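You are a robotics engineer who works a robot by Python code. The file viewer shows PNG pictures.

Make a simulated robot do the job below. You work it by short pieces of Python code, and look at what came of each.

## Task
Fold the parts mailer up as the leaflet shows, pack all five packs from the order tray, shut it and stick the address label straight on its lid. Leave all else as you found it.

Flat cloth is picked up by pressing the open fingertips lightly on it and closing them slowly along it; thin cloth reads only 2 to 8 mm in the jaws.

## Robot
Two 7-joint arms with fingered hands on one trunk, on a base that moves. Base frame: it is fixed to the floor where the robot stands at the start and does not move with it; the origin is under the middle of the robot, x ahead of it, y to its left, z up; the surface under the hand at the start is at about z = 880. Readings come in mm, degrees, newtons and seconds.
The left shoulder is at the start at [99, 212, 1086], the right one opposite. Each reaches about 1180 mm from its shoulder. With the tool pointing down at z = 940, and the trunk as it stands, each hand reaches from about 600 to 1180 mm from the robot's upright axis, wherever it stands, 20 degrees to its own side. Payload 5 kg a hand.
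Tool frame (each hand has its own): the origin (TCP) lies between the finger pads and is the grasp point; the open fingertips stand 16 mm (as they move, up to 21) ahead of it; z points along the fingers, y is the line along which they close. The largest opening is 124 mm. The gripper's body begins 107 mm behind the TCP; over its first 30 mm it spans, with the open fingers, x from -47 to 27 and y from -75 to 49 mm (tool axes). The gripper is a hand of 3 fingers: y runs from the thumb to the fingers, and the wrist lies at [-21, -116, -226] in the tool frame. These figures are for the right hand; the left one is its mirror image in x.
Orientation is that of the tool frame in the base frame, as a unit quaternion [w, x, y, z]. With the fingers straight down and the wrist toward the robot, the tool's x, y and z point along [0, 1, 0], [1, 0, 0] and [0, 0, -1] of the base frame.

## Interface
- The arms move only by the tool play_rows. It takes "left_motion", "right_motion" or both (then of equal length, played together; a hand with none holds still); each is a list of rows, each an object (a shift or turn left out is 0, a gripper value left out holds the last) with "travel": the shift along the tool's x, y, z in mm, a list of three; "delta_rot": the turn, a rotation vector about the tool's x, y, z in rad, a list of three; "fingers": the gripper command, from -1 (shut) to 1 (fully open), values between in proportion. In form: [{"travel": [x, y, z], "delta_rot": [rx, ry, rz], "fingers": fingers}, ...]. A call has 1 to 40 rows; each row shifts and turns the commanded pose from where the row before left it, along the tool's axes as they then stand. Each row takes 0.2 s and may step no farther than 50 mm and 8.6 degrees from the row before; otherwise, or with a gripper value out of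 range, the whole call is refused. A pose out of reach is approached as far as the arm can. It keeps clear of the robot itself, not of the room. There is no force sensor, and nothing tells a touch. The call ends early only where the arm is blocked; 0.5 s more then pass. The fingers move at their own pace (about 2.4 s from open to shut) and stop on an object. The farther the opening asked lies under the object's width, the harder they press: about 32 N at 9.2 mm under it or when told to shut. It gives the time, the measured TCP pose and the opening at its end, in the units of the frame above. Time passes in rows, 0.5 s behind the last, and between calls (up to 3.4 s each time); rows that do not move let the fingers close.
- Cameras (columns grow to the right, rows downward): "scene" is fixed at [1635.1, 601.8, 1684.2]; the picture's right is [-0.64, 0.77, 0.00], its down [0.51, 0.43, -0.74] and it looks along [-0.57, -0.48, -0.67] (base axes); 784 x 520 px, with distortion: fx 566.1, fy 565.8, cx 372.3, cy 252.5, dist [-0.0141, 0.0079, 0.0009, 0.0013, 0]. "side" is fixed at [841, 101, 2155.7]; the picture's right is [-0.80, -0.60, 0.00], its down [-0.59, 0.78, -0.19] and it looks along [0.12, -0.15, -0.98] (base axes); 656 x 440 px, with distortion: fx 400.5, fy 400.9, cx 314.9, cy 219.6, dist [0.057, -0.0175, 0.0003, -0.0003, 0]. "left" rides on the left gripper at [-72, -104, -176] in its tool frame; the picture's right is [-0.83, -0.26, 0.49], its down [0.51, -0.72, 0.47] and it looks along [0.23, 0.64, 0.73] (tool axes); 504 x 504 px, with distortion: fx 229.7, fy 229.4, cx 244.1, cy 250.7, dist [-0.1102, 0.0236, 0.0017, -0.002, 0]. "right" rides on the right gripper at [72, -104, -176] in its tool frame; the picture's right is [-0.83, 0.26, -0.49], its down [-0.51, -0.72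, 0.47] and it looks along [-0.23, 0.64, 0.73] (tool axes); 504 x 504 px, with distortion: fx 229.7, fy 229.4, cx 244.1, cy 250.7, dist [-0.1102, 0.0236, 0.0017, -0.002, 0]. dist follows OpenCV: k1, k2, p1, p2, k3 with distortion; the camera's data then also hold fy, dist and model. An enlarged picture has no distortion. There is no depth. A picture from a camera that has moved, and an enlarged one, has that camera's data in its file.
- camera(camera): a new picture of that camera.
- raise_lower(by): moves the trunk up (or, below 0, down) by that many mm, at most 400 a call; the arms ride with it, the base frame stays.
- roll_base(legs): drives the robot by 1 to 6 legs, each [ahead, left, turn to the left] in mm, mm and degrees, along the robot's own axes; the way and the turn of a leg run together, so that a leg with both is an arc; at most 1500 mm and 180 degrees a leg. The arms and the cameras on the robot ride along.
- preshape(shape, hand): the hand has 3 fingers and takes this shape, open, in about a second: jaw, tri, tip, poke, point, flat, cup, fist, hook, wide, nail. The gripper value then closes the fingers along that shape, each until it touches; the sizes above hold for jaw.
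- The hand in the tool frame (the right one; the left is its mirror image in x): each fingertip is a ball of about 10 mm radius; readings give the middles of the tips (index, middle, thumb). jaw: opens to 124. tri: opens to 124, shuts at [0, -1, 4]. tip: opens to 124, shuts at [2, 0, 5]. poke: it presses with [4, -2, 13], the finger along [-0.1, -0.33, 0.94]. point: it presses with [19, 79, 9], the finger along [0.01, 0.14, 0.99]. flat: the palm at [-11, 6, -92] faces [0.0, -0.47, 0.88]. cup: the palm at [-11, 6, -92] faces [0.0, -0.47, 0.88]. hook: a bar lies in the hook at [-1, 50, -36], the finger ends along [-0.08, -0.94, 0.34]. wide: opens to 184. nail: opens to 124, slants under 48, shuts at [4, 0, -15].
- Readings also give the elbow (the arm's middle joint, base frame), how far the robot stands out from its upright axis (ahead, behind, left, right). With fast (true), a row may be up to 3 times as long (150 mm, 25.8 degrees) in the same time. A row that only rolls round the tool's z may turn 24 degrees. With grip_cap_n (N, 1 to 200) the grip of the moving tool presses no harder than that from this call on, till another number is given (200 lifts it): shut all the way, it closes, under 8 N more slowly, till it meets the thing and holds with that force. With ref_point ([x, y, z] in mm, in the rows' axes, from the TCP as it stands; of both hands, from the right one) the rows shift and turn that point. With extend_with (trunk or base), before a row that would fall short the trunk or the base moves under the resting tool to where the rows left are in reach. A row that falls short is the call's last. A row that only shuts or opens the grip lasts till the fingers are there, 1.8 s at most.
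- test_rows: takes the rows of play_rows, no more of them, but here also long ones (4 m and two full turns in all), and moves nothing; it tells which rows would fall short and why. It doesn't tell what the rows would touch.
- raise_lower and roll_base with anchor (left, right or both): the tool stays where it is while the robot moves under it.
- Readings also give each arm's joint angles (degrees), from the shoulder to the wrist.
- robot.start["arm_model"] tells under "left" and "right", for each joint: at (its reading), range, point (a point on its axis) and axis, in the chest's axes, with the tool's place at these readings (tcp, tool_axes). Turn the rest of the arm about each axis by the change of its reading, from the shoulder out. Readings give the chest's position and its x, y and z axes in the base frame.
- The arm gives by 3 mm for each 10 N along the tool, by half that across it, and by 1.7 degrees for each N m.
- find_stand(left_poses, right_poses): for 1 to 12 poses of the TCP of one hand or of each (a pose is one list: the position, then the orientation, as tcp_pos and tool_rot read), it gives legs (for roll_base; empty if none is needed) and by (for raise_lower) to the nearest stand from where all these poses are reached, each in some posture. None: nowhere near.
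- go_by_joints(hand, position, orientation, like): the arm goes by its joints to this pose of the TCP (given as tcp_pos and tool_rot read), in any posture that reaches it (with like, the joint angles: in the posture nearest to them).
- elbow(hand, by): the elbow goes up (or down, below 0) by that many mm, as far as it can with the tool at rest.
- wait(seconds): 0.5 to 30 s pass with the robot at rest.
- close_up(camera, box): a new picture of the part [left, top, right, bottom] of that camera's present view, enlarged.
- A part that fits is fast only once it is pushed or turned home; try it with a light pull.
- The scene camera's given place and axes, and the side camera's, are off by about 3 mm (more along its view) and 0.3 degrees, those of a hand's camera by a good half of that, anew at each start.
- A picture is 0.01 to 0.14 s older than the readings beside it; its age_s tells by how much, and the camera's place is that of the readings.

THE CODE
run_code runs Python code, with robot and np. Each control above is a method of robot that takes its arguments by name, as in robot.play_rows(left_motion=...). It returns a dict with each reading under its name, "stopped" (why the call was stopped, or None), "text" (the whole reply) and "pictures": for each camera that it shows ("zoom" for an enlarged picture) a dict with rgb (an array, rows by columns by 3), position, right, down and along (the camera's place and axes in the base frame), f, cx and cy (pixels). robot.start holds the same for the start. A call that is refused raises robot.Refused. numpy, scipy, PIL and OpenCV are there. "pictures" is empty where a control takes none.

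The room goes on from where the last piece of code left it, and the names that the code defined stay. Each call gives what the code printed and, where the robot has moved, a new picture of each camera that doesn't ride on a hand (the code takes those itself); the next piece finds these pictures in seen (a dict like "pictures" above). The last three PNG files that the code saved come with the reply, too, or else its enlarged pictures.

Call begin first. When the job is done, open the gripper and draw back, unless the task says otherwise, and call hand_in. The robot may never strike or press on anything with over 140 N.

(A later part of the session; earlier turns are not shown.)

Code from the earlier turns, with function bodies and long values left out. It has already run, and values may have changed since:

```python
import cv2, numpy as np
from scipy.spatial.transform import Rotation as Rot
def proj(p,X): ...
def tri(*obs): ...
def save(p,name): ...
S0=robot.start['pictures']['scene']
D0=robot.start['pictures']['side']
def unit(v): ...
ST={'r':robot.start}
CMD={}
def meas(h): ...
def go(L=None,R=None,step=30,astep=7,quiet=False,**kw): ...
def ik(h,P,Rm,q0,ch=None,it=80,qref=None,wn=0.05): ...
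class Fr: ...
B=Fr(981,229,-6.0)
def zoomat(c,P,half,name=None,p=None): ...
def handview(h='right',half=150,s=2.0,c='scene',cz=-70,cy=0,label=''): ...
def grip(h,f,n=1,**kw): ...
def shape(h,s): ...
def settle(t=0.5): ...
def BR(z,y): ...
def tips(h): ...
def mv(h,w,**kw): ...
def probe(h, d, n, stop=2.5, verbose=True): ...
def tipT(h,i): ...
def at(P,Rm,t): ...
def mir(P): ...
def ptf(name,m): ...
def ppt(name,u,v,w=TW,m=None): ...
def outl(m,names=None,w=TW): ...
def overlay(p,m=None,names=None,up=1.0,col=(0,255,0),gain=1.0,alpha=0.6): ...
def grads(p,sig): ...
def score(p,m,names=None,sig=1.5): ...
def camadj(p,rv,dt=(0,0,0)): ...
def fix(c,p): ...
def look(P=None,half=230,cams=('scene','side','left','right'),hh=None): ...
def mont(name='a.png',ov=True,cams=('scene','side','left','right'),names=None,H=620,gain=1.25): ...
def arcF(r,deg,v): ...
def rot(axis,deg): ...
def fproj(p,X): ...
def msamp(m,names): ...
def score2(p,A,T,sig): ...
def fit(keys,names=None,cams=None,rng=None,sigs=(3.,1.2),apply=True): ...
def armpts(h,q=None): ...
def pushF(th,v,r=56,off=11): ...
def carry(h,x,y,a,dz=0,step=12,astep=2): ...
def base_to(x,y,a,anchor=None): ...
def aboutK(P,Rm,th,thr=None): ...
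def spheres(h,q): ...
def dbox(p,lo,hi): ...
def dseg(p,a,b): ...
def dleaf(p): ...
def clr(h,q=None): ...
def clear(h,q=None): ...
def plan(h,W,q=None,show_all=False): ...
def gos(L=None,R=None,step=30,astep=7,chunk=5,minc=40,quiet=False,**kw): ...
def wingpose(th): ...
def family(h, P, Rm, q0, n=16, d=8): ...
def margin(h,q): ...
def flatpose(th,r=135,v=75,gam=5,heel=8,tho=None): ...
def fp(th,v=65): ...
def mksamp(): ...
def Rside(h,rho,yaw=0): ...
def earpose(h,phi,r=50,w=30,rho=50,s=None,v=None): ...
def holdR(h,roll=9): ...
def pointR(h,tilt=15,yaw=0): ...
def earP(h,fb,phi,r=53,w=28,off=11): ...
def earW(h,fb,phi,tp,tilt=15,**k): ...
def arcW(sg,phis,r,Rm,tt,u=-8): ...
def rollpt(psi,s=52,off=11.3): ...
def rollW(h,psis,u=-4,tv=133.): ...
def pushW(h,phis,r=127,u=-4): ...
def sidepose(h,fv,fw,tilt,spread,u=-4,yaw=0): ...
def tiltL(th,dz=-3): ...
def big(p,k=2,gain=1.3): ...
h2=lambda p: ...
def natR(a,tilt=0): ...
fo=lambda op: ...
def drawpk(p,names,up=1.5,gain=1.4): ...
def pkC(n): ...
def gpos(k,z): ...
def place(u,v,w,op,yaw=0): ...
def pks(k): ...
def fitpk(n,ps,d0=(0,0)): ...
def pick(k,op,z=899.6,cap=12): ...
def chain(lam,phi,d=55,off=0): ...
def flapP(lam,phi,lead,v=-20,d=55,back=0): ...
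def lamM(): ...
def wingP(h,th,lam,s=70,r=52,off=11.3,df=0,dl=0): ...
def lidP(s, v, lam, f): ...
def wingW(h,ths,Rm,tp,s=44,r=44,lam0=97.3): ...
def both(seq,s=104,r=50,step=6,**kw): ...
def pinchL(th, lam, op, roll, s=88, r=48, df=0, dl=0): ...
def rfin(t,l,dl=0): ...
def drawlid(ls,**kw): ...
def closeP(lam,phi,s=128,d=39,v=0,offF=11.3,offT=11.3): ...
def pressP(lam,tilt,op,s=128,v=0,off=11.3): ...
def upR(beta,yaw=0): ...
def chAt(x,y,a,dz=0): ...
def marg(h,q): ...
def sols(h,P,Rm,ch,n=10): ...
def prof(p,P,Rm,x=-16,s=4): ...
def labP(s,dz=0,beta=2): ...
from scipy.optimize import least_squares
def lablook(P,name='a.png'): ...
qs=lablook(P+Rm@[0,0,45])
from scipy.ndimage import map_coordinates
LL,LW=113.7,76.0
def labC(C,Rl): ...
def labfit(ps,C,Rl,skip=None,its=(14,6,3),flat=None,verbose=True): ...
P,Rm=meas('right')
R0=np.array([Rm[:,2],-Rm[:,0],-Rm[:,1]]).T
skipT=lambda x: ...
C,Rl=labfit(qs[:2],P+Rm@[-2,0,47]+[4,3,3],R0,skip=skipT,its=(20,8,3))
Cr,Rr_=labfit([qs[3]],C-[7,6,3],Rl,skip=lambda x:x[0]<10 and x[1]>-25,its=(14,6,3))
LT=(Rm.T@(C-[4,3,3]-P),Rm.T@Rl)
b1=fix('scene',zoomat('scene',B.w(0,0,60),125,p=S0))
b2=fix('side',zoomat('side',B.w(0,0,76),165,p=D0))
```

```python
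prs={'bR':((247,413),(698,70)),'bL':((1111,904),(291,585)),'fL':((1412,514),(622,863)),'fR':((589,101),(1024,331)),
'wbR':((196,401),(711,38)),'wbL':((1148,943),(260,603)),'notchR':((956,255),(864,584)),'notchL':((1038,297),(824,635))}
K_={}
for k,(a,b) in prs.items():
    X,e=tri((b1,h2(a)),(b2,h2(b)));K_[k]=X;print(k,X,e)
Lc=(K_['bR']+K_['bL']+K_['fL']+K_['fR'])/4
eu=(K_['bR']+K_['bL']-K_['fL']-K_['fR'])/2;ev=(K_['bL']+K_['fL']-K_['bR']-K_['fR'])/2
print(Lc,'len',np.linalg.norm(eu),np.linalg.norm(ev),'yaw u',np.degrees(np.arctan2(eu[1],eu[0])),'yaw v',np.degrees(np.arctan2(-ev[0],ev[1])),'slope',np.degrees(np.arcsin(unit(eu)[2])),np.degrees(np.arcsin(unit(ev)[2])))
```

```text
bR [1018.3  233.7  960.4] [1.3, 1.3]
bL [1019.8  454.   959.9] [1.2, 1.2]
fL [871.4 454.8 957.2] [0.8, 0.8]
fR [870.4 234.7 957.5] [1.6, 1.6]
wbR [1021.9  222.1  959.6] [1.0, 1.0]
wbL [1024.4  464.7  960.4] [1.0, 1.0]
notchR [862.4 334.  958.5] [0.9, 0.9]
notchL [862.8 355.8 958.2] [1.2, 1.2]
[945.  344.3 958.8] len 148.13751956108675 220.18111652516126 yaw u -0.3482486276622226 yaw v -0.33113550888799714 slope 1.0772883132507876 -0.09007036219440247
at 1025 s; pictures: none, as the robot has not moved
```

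```python
LY=-0.34;Tc=np.array([944.0,324.8,959.0]);lu=rot([0,0,1],LY)@np.array([1.,0,0]);lv=rot([0,0,1],LY)@np.array([0,1.,0])
Ffar=Tc+lu*LL/2+[0,0,1.0]
OFF=np.array([4.,3,3])
def layL(pitch,dz=0,du=0):
    R_=rot([0,0,1],LY)@rot([0,1,0],pitch);return Ffar-R_[:,0]*LL/2+[0,0,dz]+lu*du,R_
def layP(pitch,dz=0,du=0):
    C,R_=layL(pitch,dz,du);Rm=R_@LT[1].T;return (C-OFF-Rm@LT[0],Rm)
W=[layP(22,60),layP(26,15)]
plan('right',W)
gos(R=W,step=20,astep=4);settle(0.5)
def labmeas(C,Rl,cams=('scene','side'),its=(16,6,3)):
    global LQ
    LQ={'scene':fix('scene',zoomat('scene',C,85,p=S0)),'side':fix('side',zoomat('side',C,110,p=D0))}
    return labfit([LQ[c] for c in cams],C,Rl,skip=skipT,its=its)
C,Rl=labmeas(*layL(26,15));print('want',layL(26,15)[0]);print(labC(C,Rl))
qs=lablook(C)
```

```text
plan right err 0.0 endq [ 127.    27.4  -90.6  102.9   75.2  -87.4 -104.8] elbow [ 629.3  -70.  1227.7] {}
left [ 916.6  559.2 1139.6] err [-1.2 -2.   0.5] 0.2 open 0.0 point J [119.7, 42.6, -63.7, 73.7, 113.0, -92.9, -52.3] elb [562.5, 841.1, 1191.9]
right [ 903.2  320.7 1022.1] err [ 0.1 -0.   1.5] 0.4 open 0.0 jaw J [125.6, 27.5, -88.8, 103.0, 74.1, -88.5, -104.9] elb [631.6, -69.3, 1215.1]
t 1030.2 stopped None base [104.8, 331.5, 0.0] chest [173.6, 330.5, 1193.9]
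right {}
label [ 947.2  323.2 1001.9] yaw -0.92 pitch 24.75 roll 0.50 n 111 med 0.2
want [949.8 324.8 999.9]
[[ 998.   284.4  977.8]
 [ 999.5  360.4  978.4]
 [ 896.3  362.1 1026. ]
 [ 894.8  286.1 1025.4]]
at 1031 s; pictures: scene, side, a.png
```

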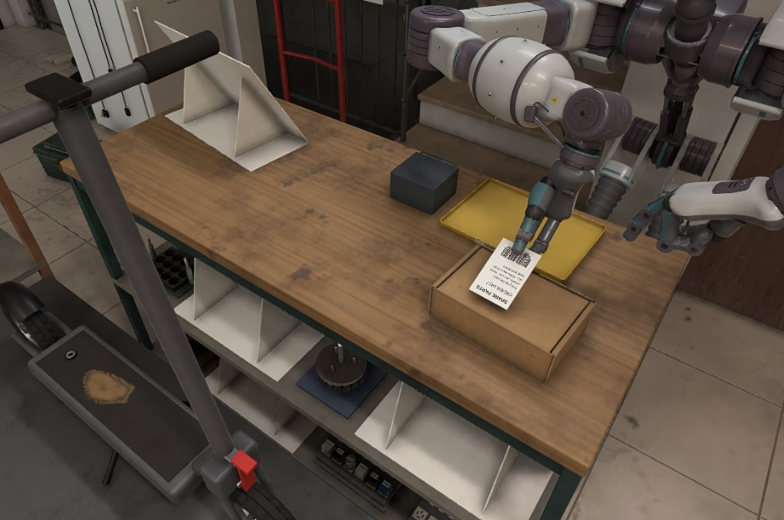

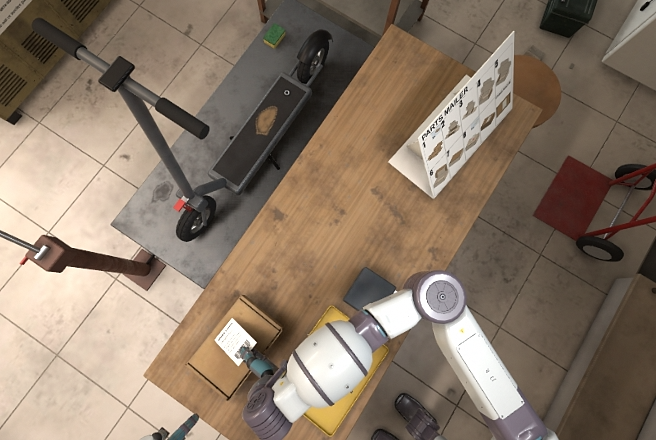

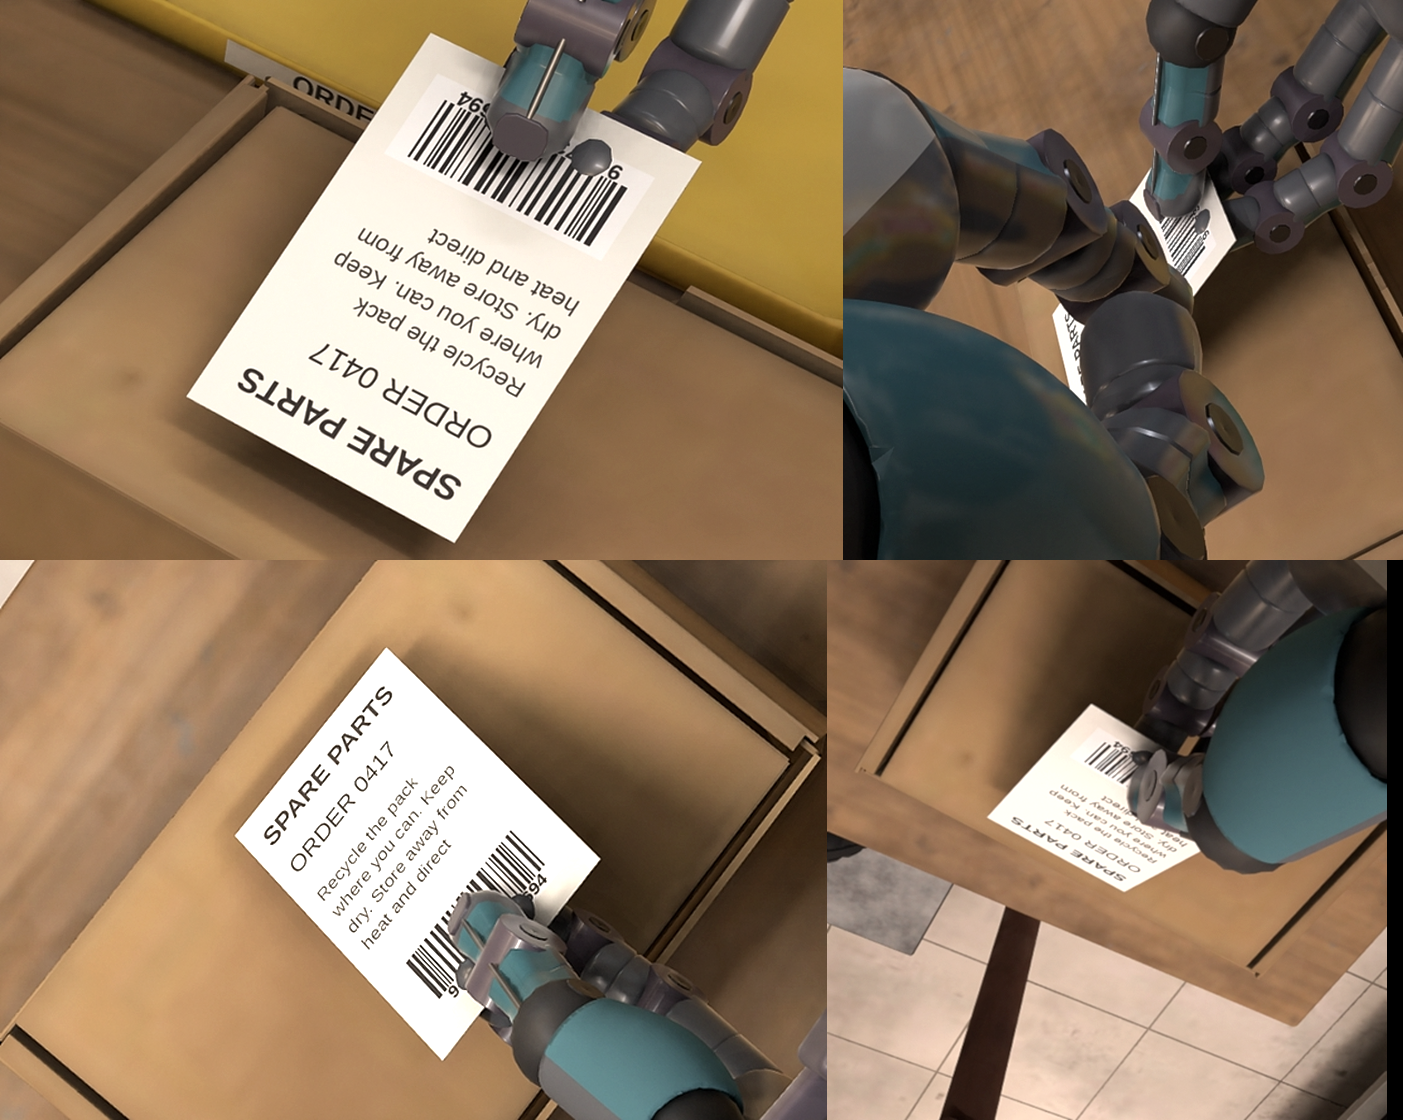

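```python
Pc,Rc_=CMD['right'];LT=(Rc_.T@(C-OFF-Pc),Rc_.T@Rl)
print(ST['r']['left_fingertips'])
tp=tipT('left',0)
Rp=rot([0,0,1],0)@pointR('left',4)
def pinP(pitch,lag=0,s=15.):
    p=np.radians(pitch);X=Ffar-lu*(15*np.cos(np.radians(26))-10*np.sin(np.radians(26)));du=(Ffar-X)@lu
    z=(10+du*np.sin(p))/np.cos(p)
    return at(X+[0,0,z-lag]-OFF,Rp,tp)
WL=[(pinP(26,-130)[0]+[20,90,0],Rp),(pinP(26,-60)[0]+[12,0,0],Rp),(pinP(26,-22)[0]+[4,0,0],Rp)]
plan('left',WL)
go(R=[layP(26,5)],step=4,quiet=True);settle(0.5)
C,Rl=labmeas(*layL(26,5));print('want',layL(26,5)[0]);print(labC(C,Rl))
gos(L=WL,step=25);settle(0.5);print(tips('left'),tips('right'))
qs=lablook(C)
```

```text
[[-18.6, 77.6, -0.6], [13.6, -8.7, -69.9], [-23.2, 37.1, -32.4]]
plan left err 0.0 endq [112.3  24.6 -67.1  57.  108.2 -80.9 -60.7] elbow [ 636.3  711.  1128.9] {}
label [949.  324.5 988.8] yaw -0.14 pitch 26.21 roll 0.01 n 114 med 0.21
want [949.8 324.8 989.9]
[[ 999.9  286.4  963.7]
 [1000.1  362.4  963.7]
 [ 898.1  362.7 1013.9]
 [ 897.9  286.7 1013.9]]
left [1010.   396.7  988.9] err [-0.9 -2.   0.3] 0.4 open 0.0 point J [112.6, 24.5, -66.6, 57.3, 107.8, -81.4, -60.4] elb [635.2, 711.3, 1125.1]
right [ 905.7  322.6 1009.9] err [-0.5  0.7  0.4] 0.2 open 0.0 jaw J [126.2, 27.2, -89.9, 101.9, 75.5, -87.9, -106.5] elb [633.1, -68.8, 1219.6]
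t 1036.3 stopped None base [104.8, 331.6, 0.0] chest [173.1, 330.0, 1189.2]
left {}
[[ 990.4  319.4  994.7]
 [1023.6  409.7 1058.2]
 [ 986.3  362.  1023.8]] [[ 905.3  313.9 1001.5]
 [ 903.5  337.9 1000.1]
 [ 912.7  322.2 1014.1]]
at 1037 s; pictures: scene, side, a.png
```

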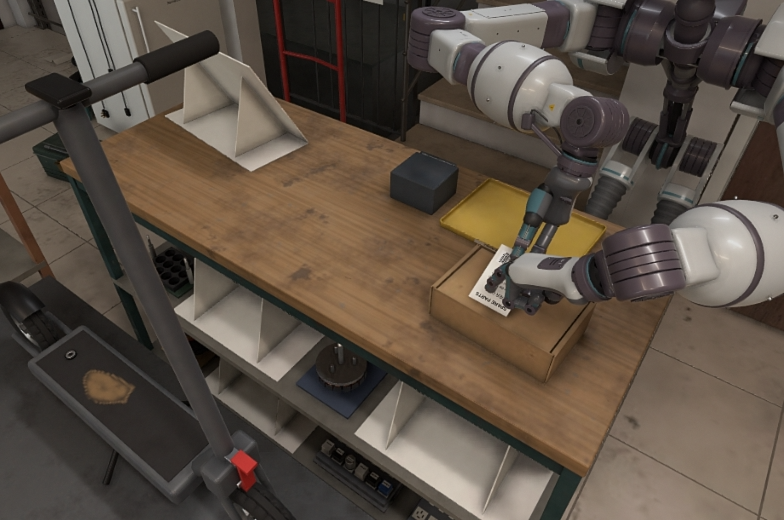

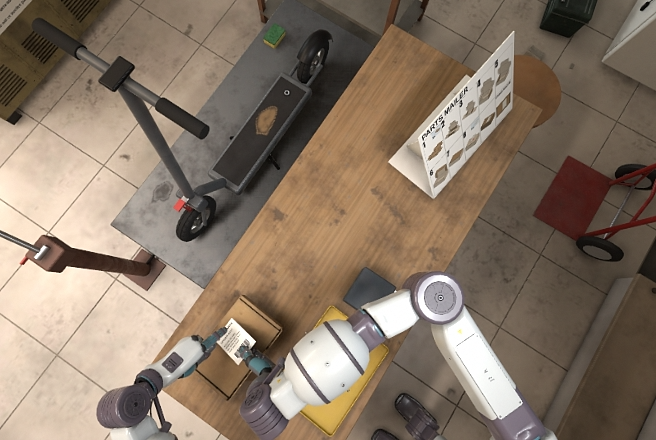

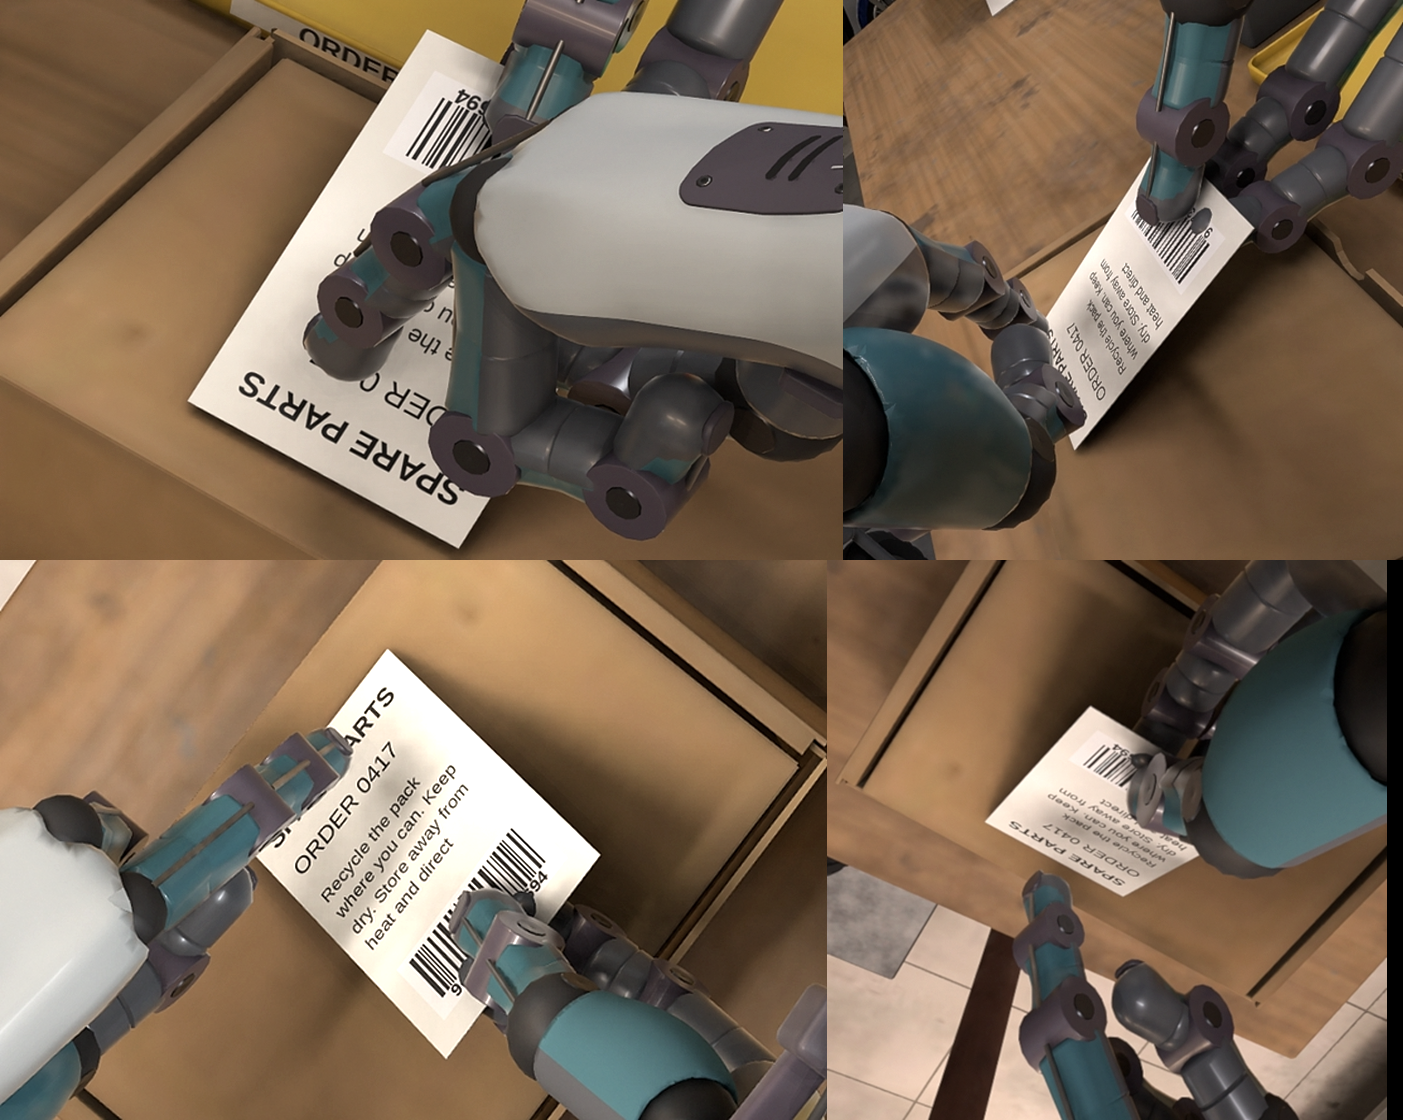

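```python
go(R=[(layP(26,0.5,0.6)[0],layP(26,0)[1])],step=2,quiet=True);settle(0.5)
go(L=[pinP(26,-7)],step=4);settle(0.5)
def tipview(T,name='b.png',half=45):
    qs=[fix('scene',zoomat('scene',T,half,p=S0)),fix('side',zoomat('side',T,half*1.4,p=D0)),fix('right',zoomat('right',T,half*1.2))];ims=[]
    for q,o in zip(qs,(OFF,OFF,0*OFF)):
        k=480/q['rgb'].shape[0];im=big(q,k,1.2);t=T+o
        uv=(proj(q,t)[0]+.5)*k-.5;rr=10*q['f']*k/((t-q['position'])@q['along']);cv2.circle(im,tuple(int(x) for x in uv),int(rr),(0,255,0),1);ims.append(im)
    save(np.hstack(ims),name)
T=tips('left')[0];print(T,T+OFF);tipview(T)
C,Rl=labmeas(*layL(26,0),its=(6,3));print(labC(C,Rl))
qs=lablook(C)
```

```text
left [1006.5  396.5  974.4] err [-0.4 -2.2  0.8] 0.3 open 0.0 point J [111.8, 25.1, -67.7, 58.4, 108.2, -79.9, -60.5] elb [635.0, 714.5, 1119.5]
right [ 907.   320.9 1005. ] err [ 0.2 -1.   0. ] 0.3 open 0.0 jaw J [125.8, 27.2, -90.1, 101.9, 75.2, -87.6, -106.5] elb [631.1, -66.4, 1215.0]
t 1039.3 stopped None base [104.8, 331.5, 0.0] chest [172.8, 330.0, 1189.4]
[986.8 319.2 980.4] [990.8 322.2 983.4]
label [949.2 324.4 984.6] yaw 0.08 pitch 27.33 roll 0.19 n 76 med 0.04
[[ 999.7  286.5  958.4]
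 [ 999.7  362.5  958.7]
 [ 898.7  362.4 1010.9]
 [ 898.7  286.4 1010.6]]
at 1040 s; pictures: scene, side, b.png, a.png
```

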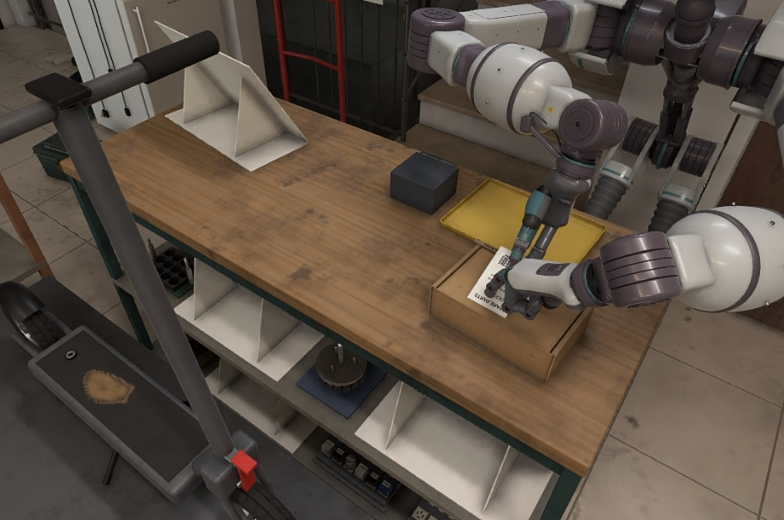

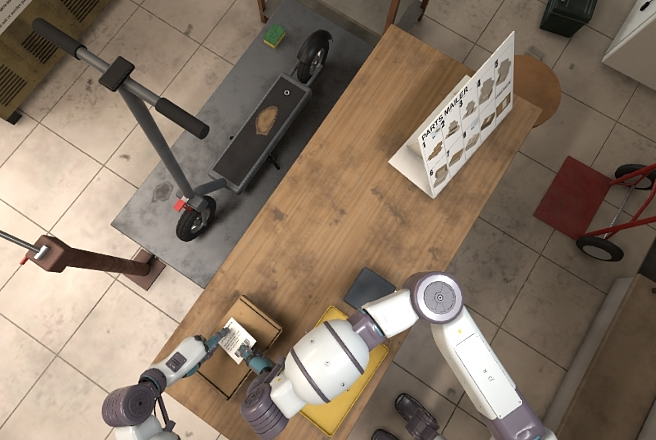

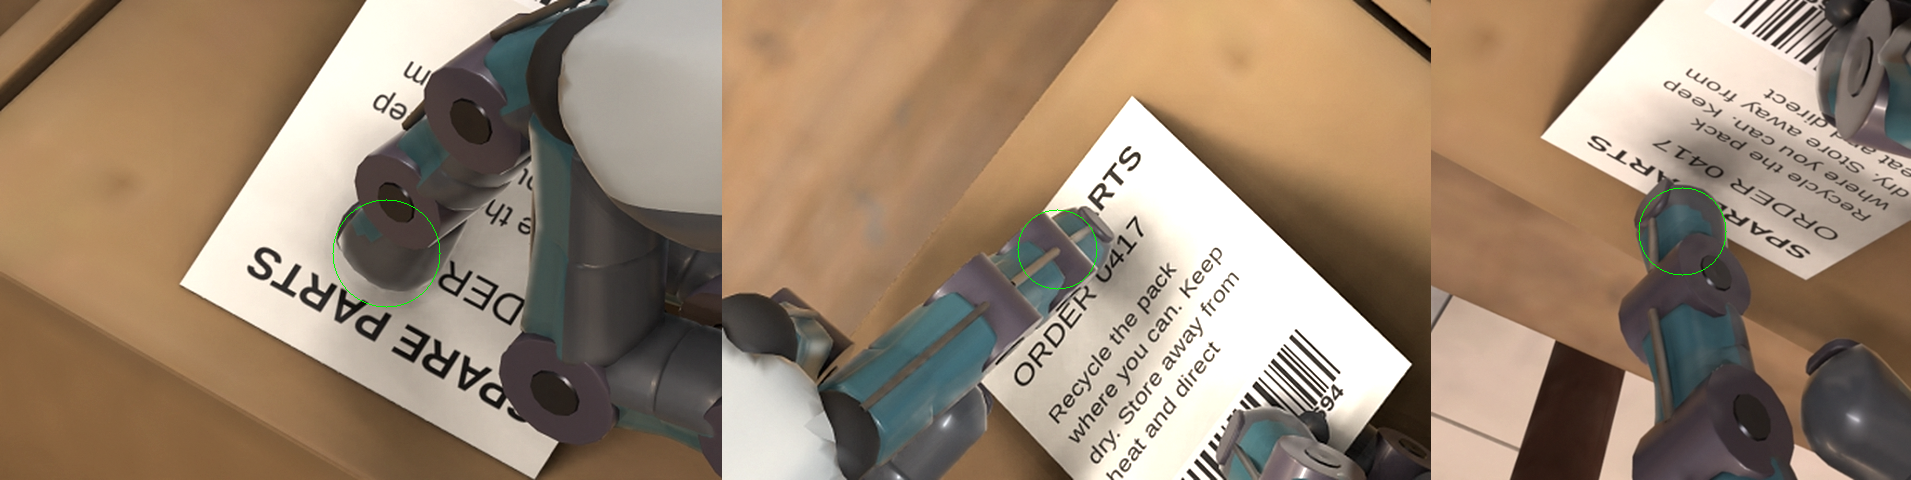

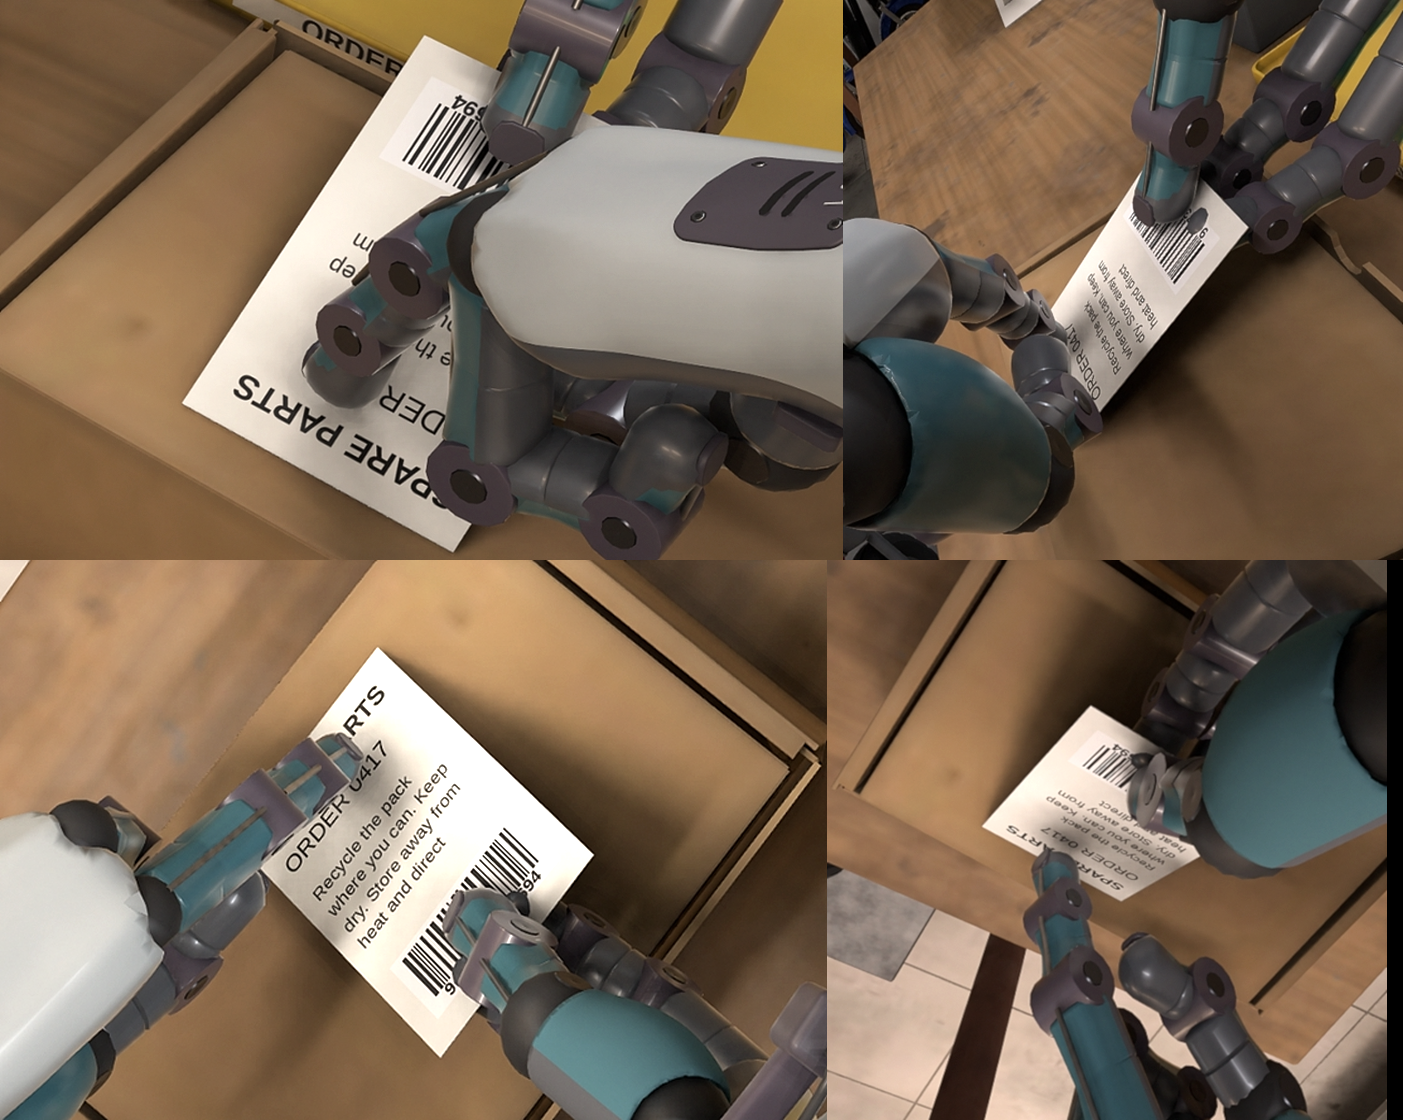

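```python
go(L=[pinP(26,0.5)],step=2,quiet=True);settle(0.5);print(tips('left')[0]+OFF,meas('left')[0]-CMD['left'][0],ST['r']['left_fingertips'][0])
P,Rm=CMD['right']
go(L=[pinP(25,1.0),pinP(24,1.3),pinP(23.5,1.5)],R=[(P,Rm,fo(4)),(P,Rm,fo(8)),(P,Rm,fo(10))],step=3);settle(0.7)
print(tips('left')[0]+OFF,tips('right'),ST['r']['right_opening'])
C,Rl=labmeas(*layL(23,0),its=(12,6,3));print(labC(C,Rl))
qs=lablook(C)
```

```text
[991.2 323.3 975.4] [-0.6 -1.2  0.8] [-18.2, 77.6, 0.3]
left [1005.1  396.8  966.1] err [-1.8 -1.9  1.8] 0.5 open 0.0 point J [111.0, 25.3, -67.3, 58.6, 108.3, -79.5, -60.7] elb [634.1, 717.1, 1114.8]
right [ 906.8  320.9 1004.9] err [-0.  -1.  -0.1] 0.3 open 12.6 jaw J [125.8, 27.2, -90.1, 101.9, 75.2, -87.6, -106.5] elb [631.1, -66.4, 1215.0]
t 1042.8 stopped None base [104.8, 331.5, 0.0] chest [173.5, 330.5, 1189.2]
[989.  322.5 975.2] [[ 904.   312.1  991.5]
 [ 902.3  336.1  992. ]
 [ 915.1  321.3 1013.9]] 10.1
label [949.4 324.1 983.8] yaw -0.42 pitch 22.52 roll 0.17 n 87 med 0.14
[[1001.6  285.7  961.9]
 [1002.3  361.7  962.1]
 [ 897.2  362.5 1005.7]
 [ 896.6  286.5 1005.5]]
at 1044 s; pictures: scene, side, a.png
```

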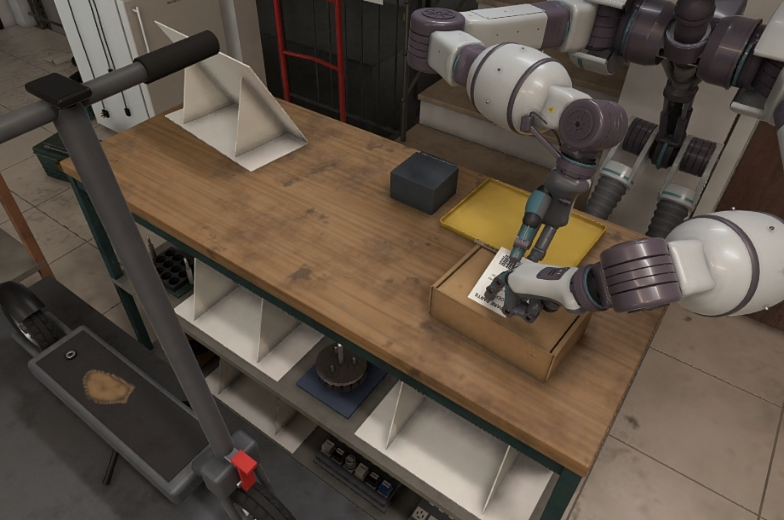

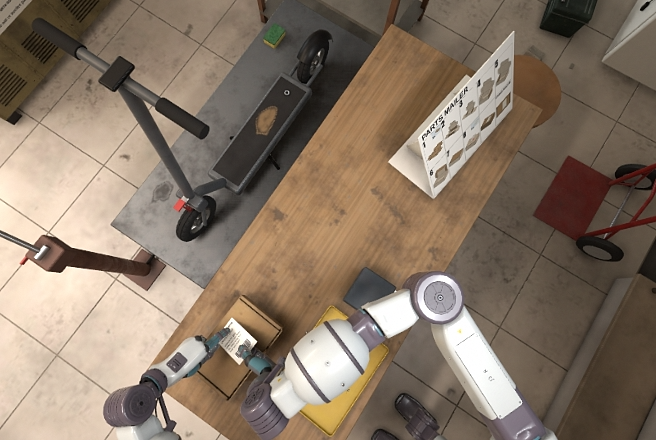

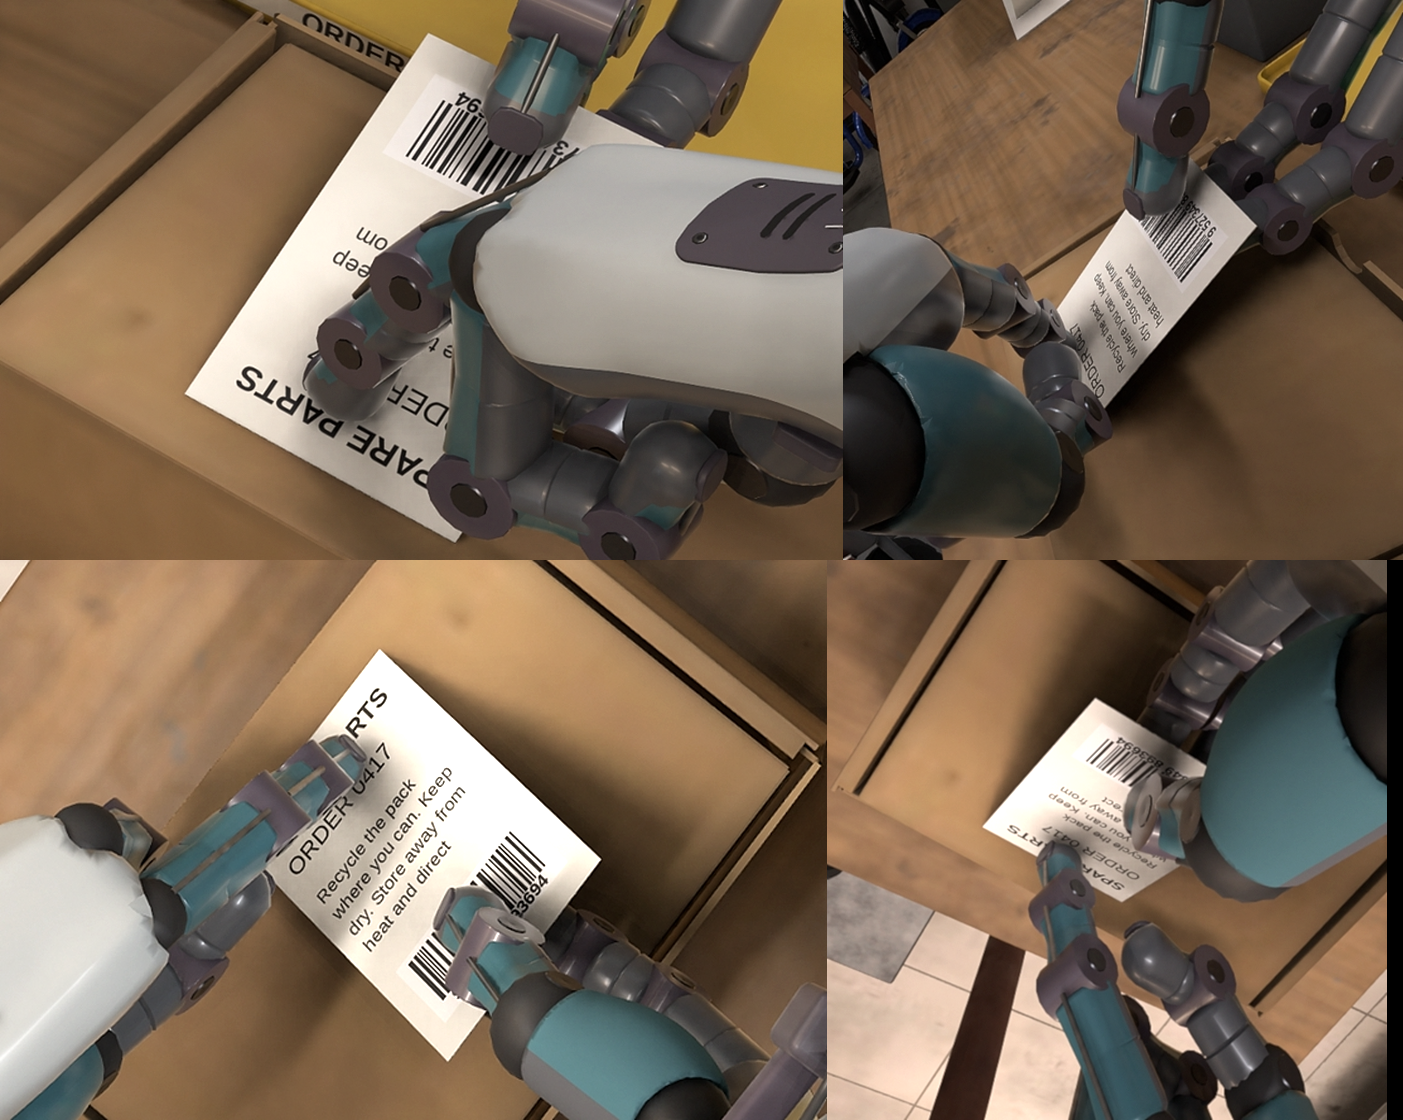

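```python
P,Rm=CMD['right']
seq=[(0,3,21,1.8),(2,6,19,2.0),(7,6,19,2.0),(12,6,19,2.0),(17,6,18,2.0),(21,6,15,2.0),(25,6,11,2.0),(30,6,5,1.5),(38,5,1,1.0),(46,3,1,1.0)]
go(L=[pinP(p,l) for w,d,p,l in seq],R=[(P-lu*w-[0,0,d],Rm) for w,d,p,l in seq],step=3);settle(0.7)
print(tips('left')[0]+OFF,ST['r']['left_fingertips'][0])
C,Rl=labmeas(*layL(0,0),its=(16,6,3));print(labC(C,Rl))
qs=lablook(C)
```

```text
left [1006.6  396.7  959.3] err [-0.3 -2.  -0.8] 0.3 open 119.1 point J [110.8, 25.2, -67.5, 58.6, 107.8, -79.5, -61.0] elb [632.2, 711.5, 1112.3]
right [ 862.   323.8 1002.2] err [1.2 1.7 0.2] 0.3 open 9.1 jaw J [125.5, 28.6, -89.5, 108.8, 74.9, -89.5, -101.3] elb [625.8, -78.1, 1212.5]
t 1048.2 stopped None base [104.8, 331.6, 0.0] chest [173.7, 330.6, 1189.2]
[991.1 323.5 967.4] [-18.7, 76.5, 0.2]
label [943.3 323.2 958. ] yaw -0.29 pitch -4.02 roll 0.17 n 84 med 0.09
[[ 999.8  285.   961.8]
 [1000.2  361.   962.1]
 [ 886.8  361.5  954.1]
 [ 886.4  285.5  953.9]]
at 1049 s; pictures: scene, side, a.png
```

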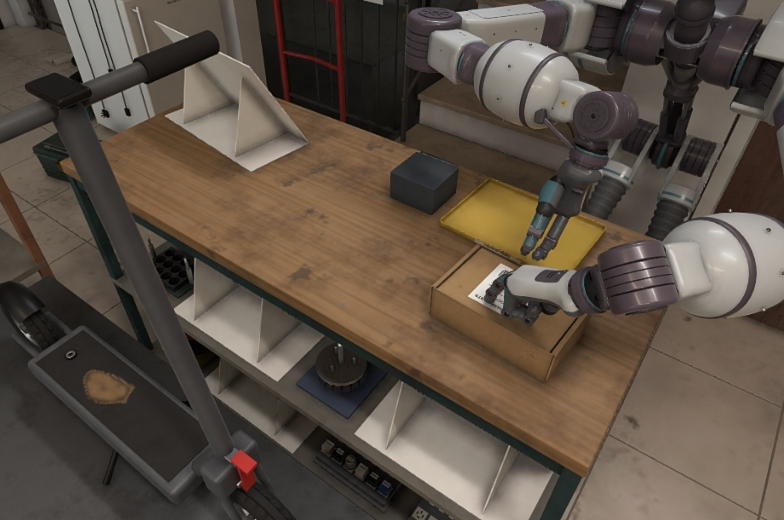

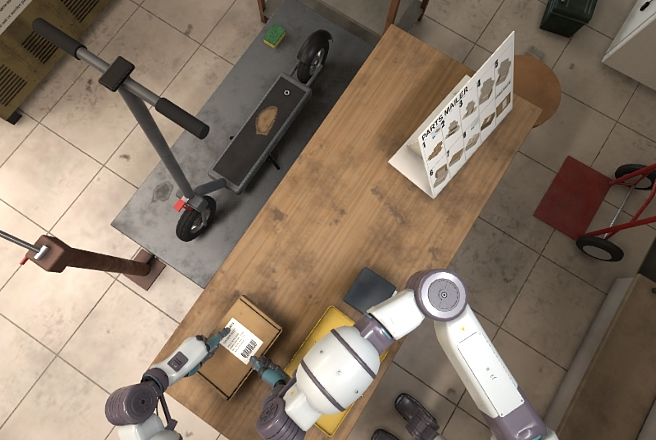

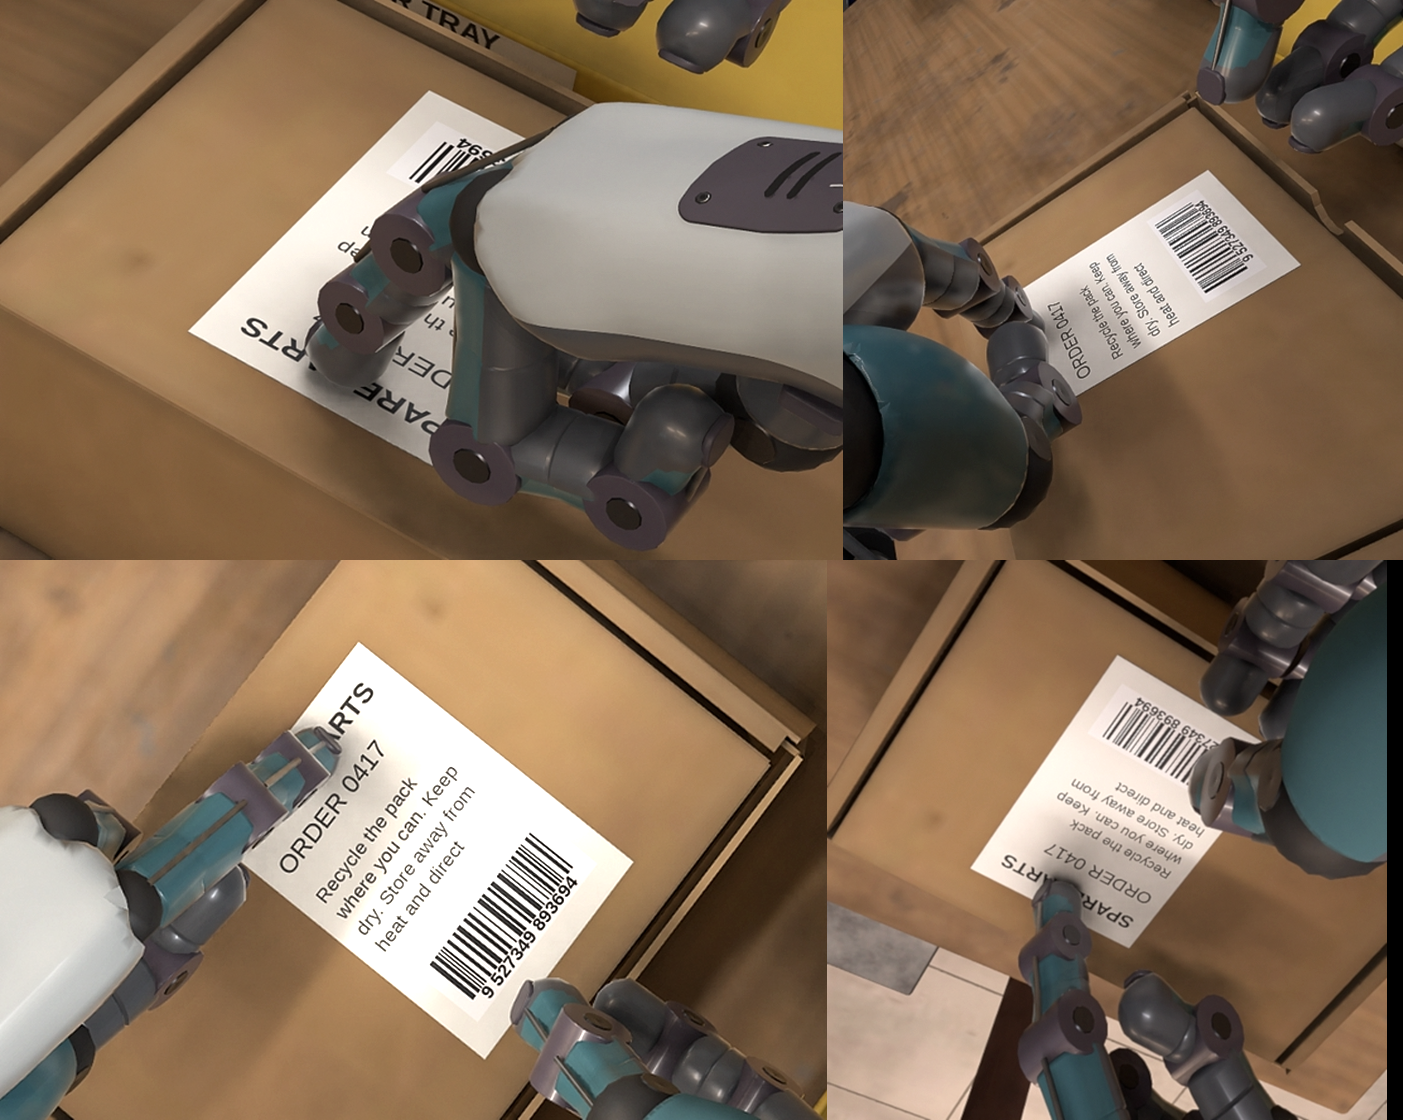

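```python
P,Rm=CMD['right']
gos(R=[(P+[-25,0,25],Rm),(P+[-50,-200,100],Rm)],step=30,quiet=True)
Pl,_=CMD['left']
gos(L=[(Pl+[0,0,25],Rp),(Pl+[-90,190,130],Rp)],step=25)
C,Rl=labmeas(*layL(0,0),its=(10,6,3));print(labC(C,Rl))
b1=fix('scene',zoomat('scene',B.w(0,0,60),125,p=S0));b2=fix('side',zoomat('side',B.w(0,0,76),165,p=D0))
save(big(b1,2,1.2),'a.png');save(big(b2,2,1.1),'b.png')
```

```text
left [ 915.9  588.1 1091.2] err [-1.  -0.6  1.1] 0.3 open 119.1 point J [115.5, 45.5, -62.2, 73.6, 115.3, -91.2, -58.3] elb [550.1, 859.7, 1151.9]
right [ 809.   121.1 1106.2] err [-1.8 -1.   4.2] 0.2 open 9.1 jaw J [133.5, 53.6, -84.2, 120.9, 85.5, -93.6, -114.7] elb [495.6, -248.7, 1246.0]
t 1056.2 stopped None base [104.7, 331.6, 0.0] chest [175.2, 331.1, 1186.2]
left {}
label [943.2 323.3 957.8] yaw -0.15 pitch -4.10 roll 0.02 n 114 med 0.17
[[ 999.8  285.1  961.9]
 [1000.   361.1  961.9]
 [ 886.6  361.4  953.8]
 [ 886.4  285.4  953.8]]
at 1056 s; pictures: scene, side, a.png, b.png
```

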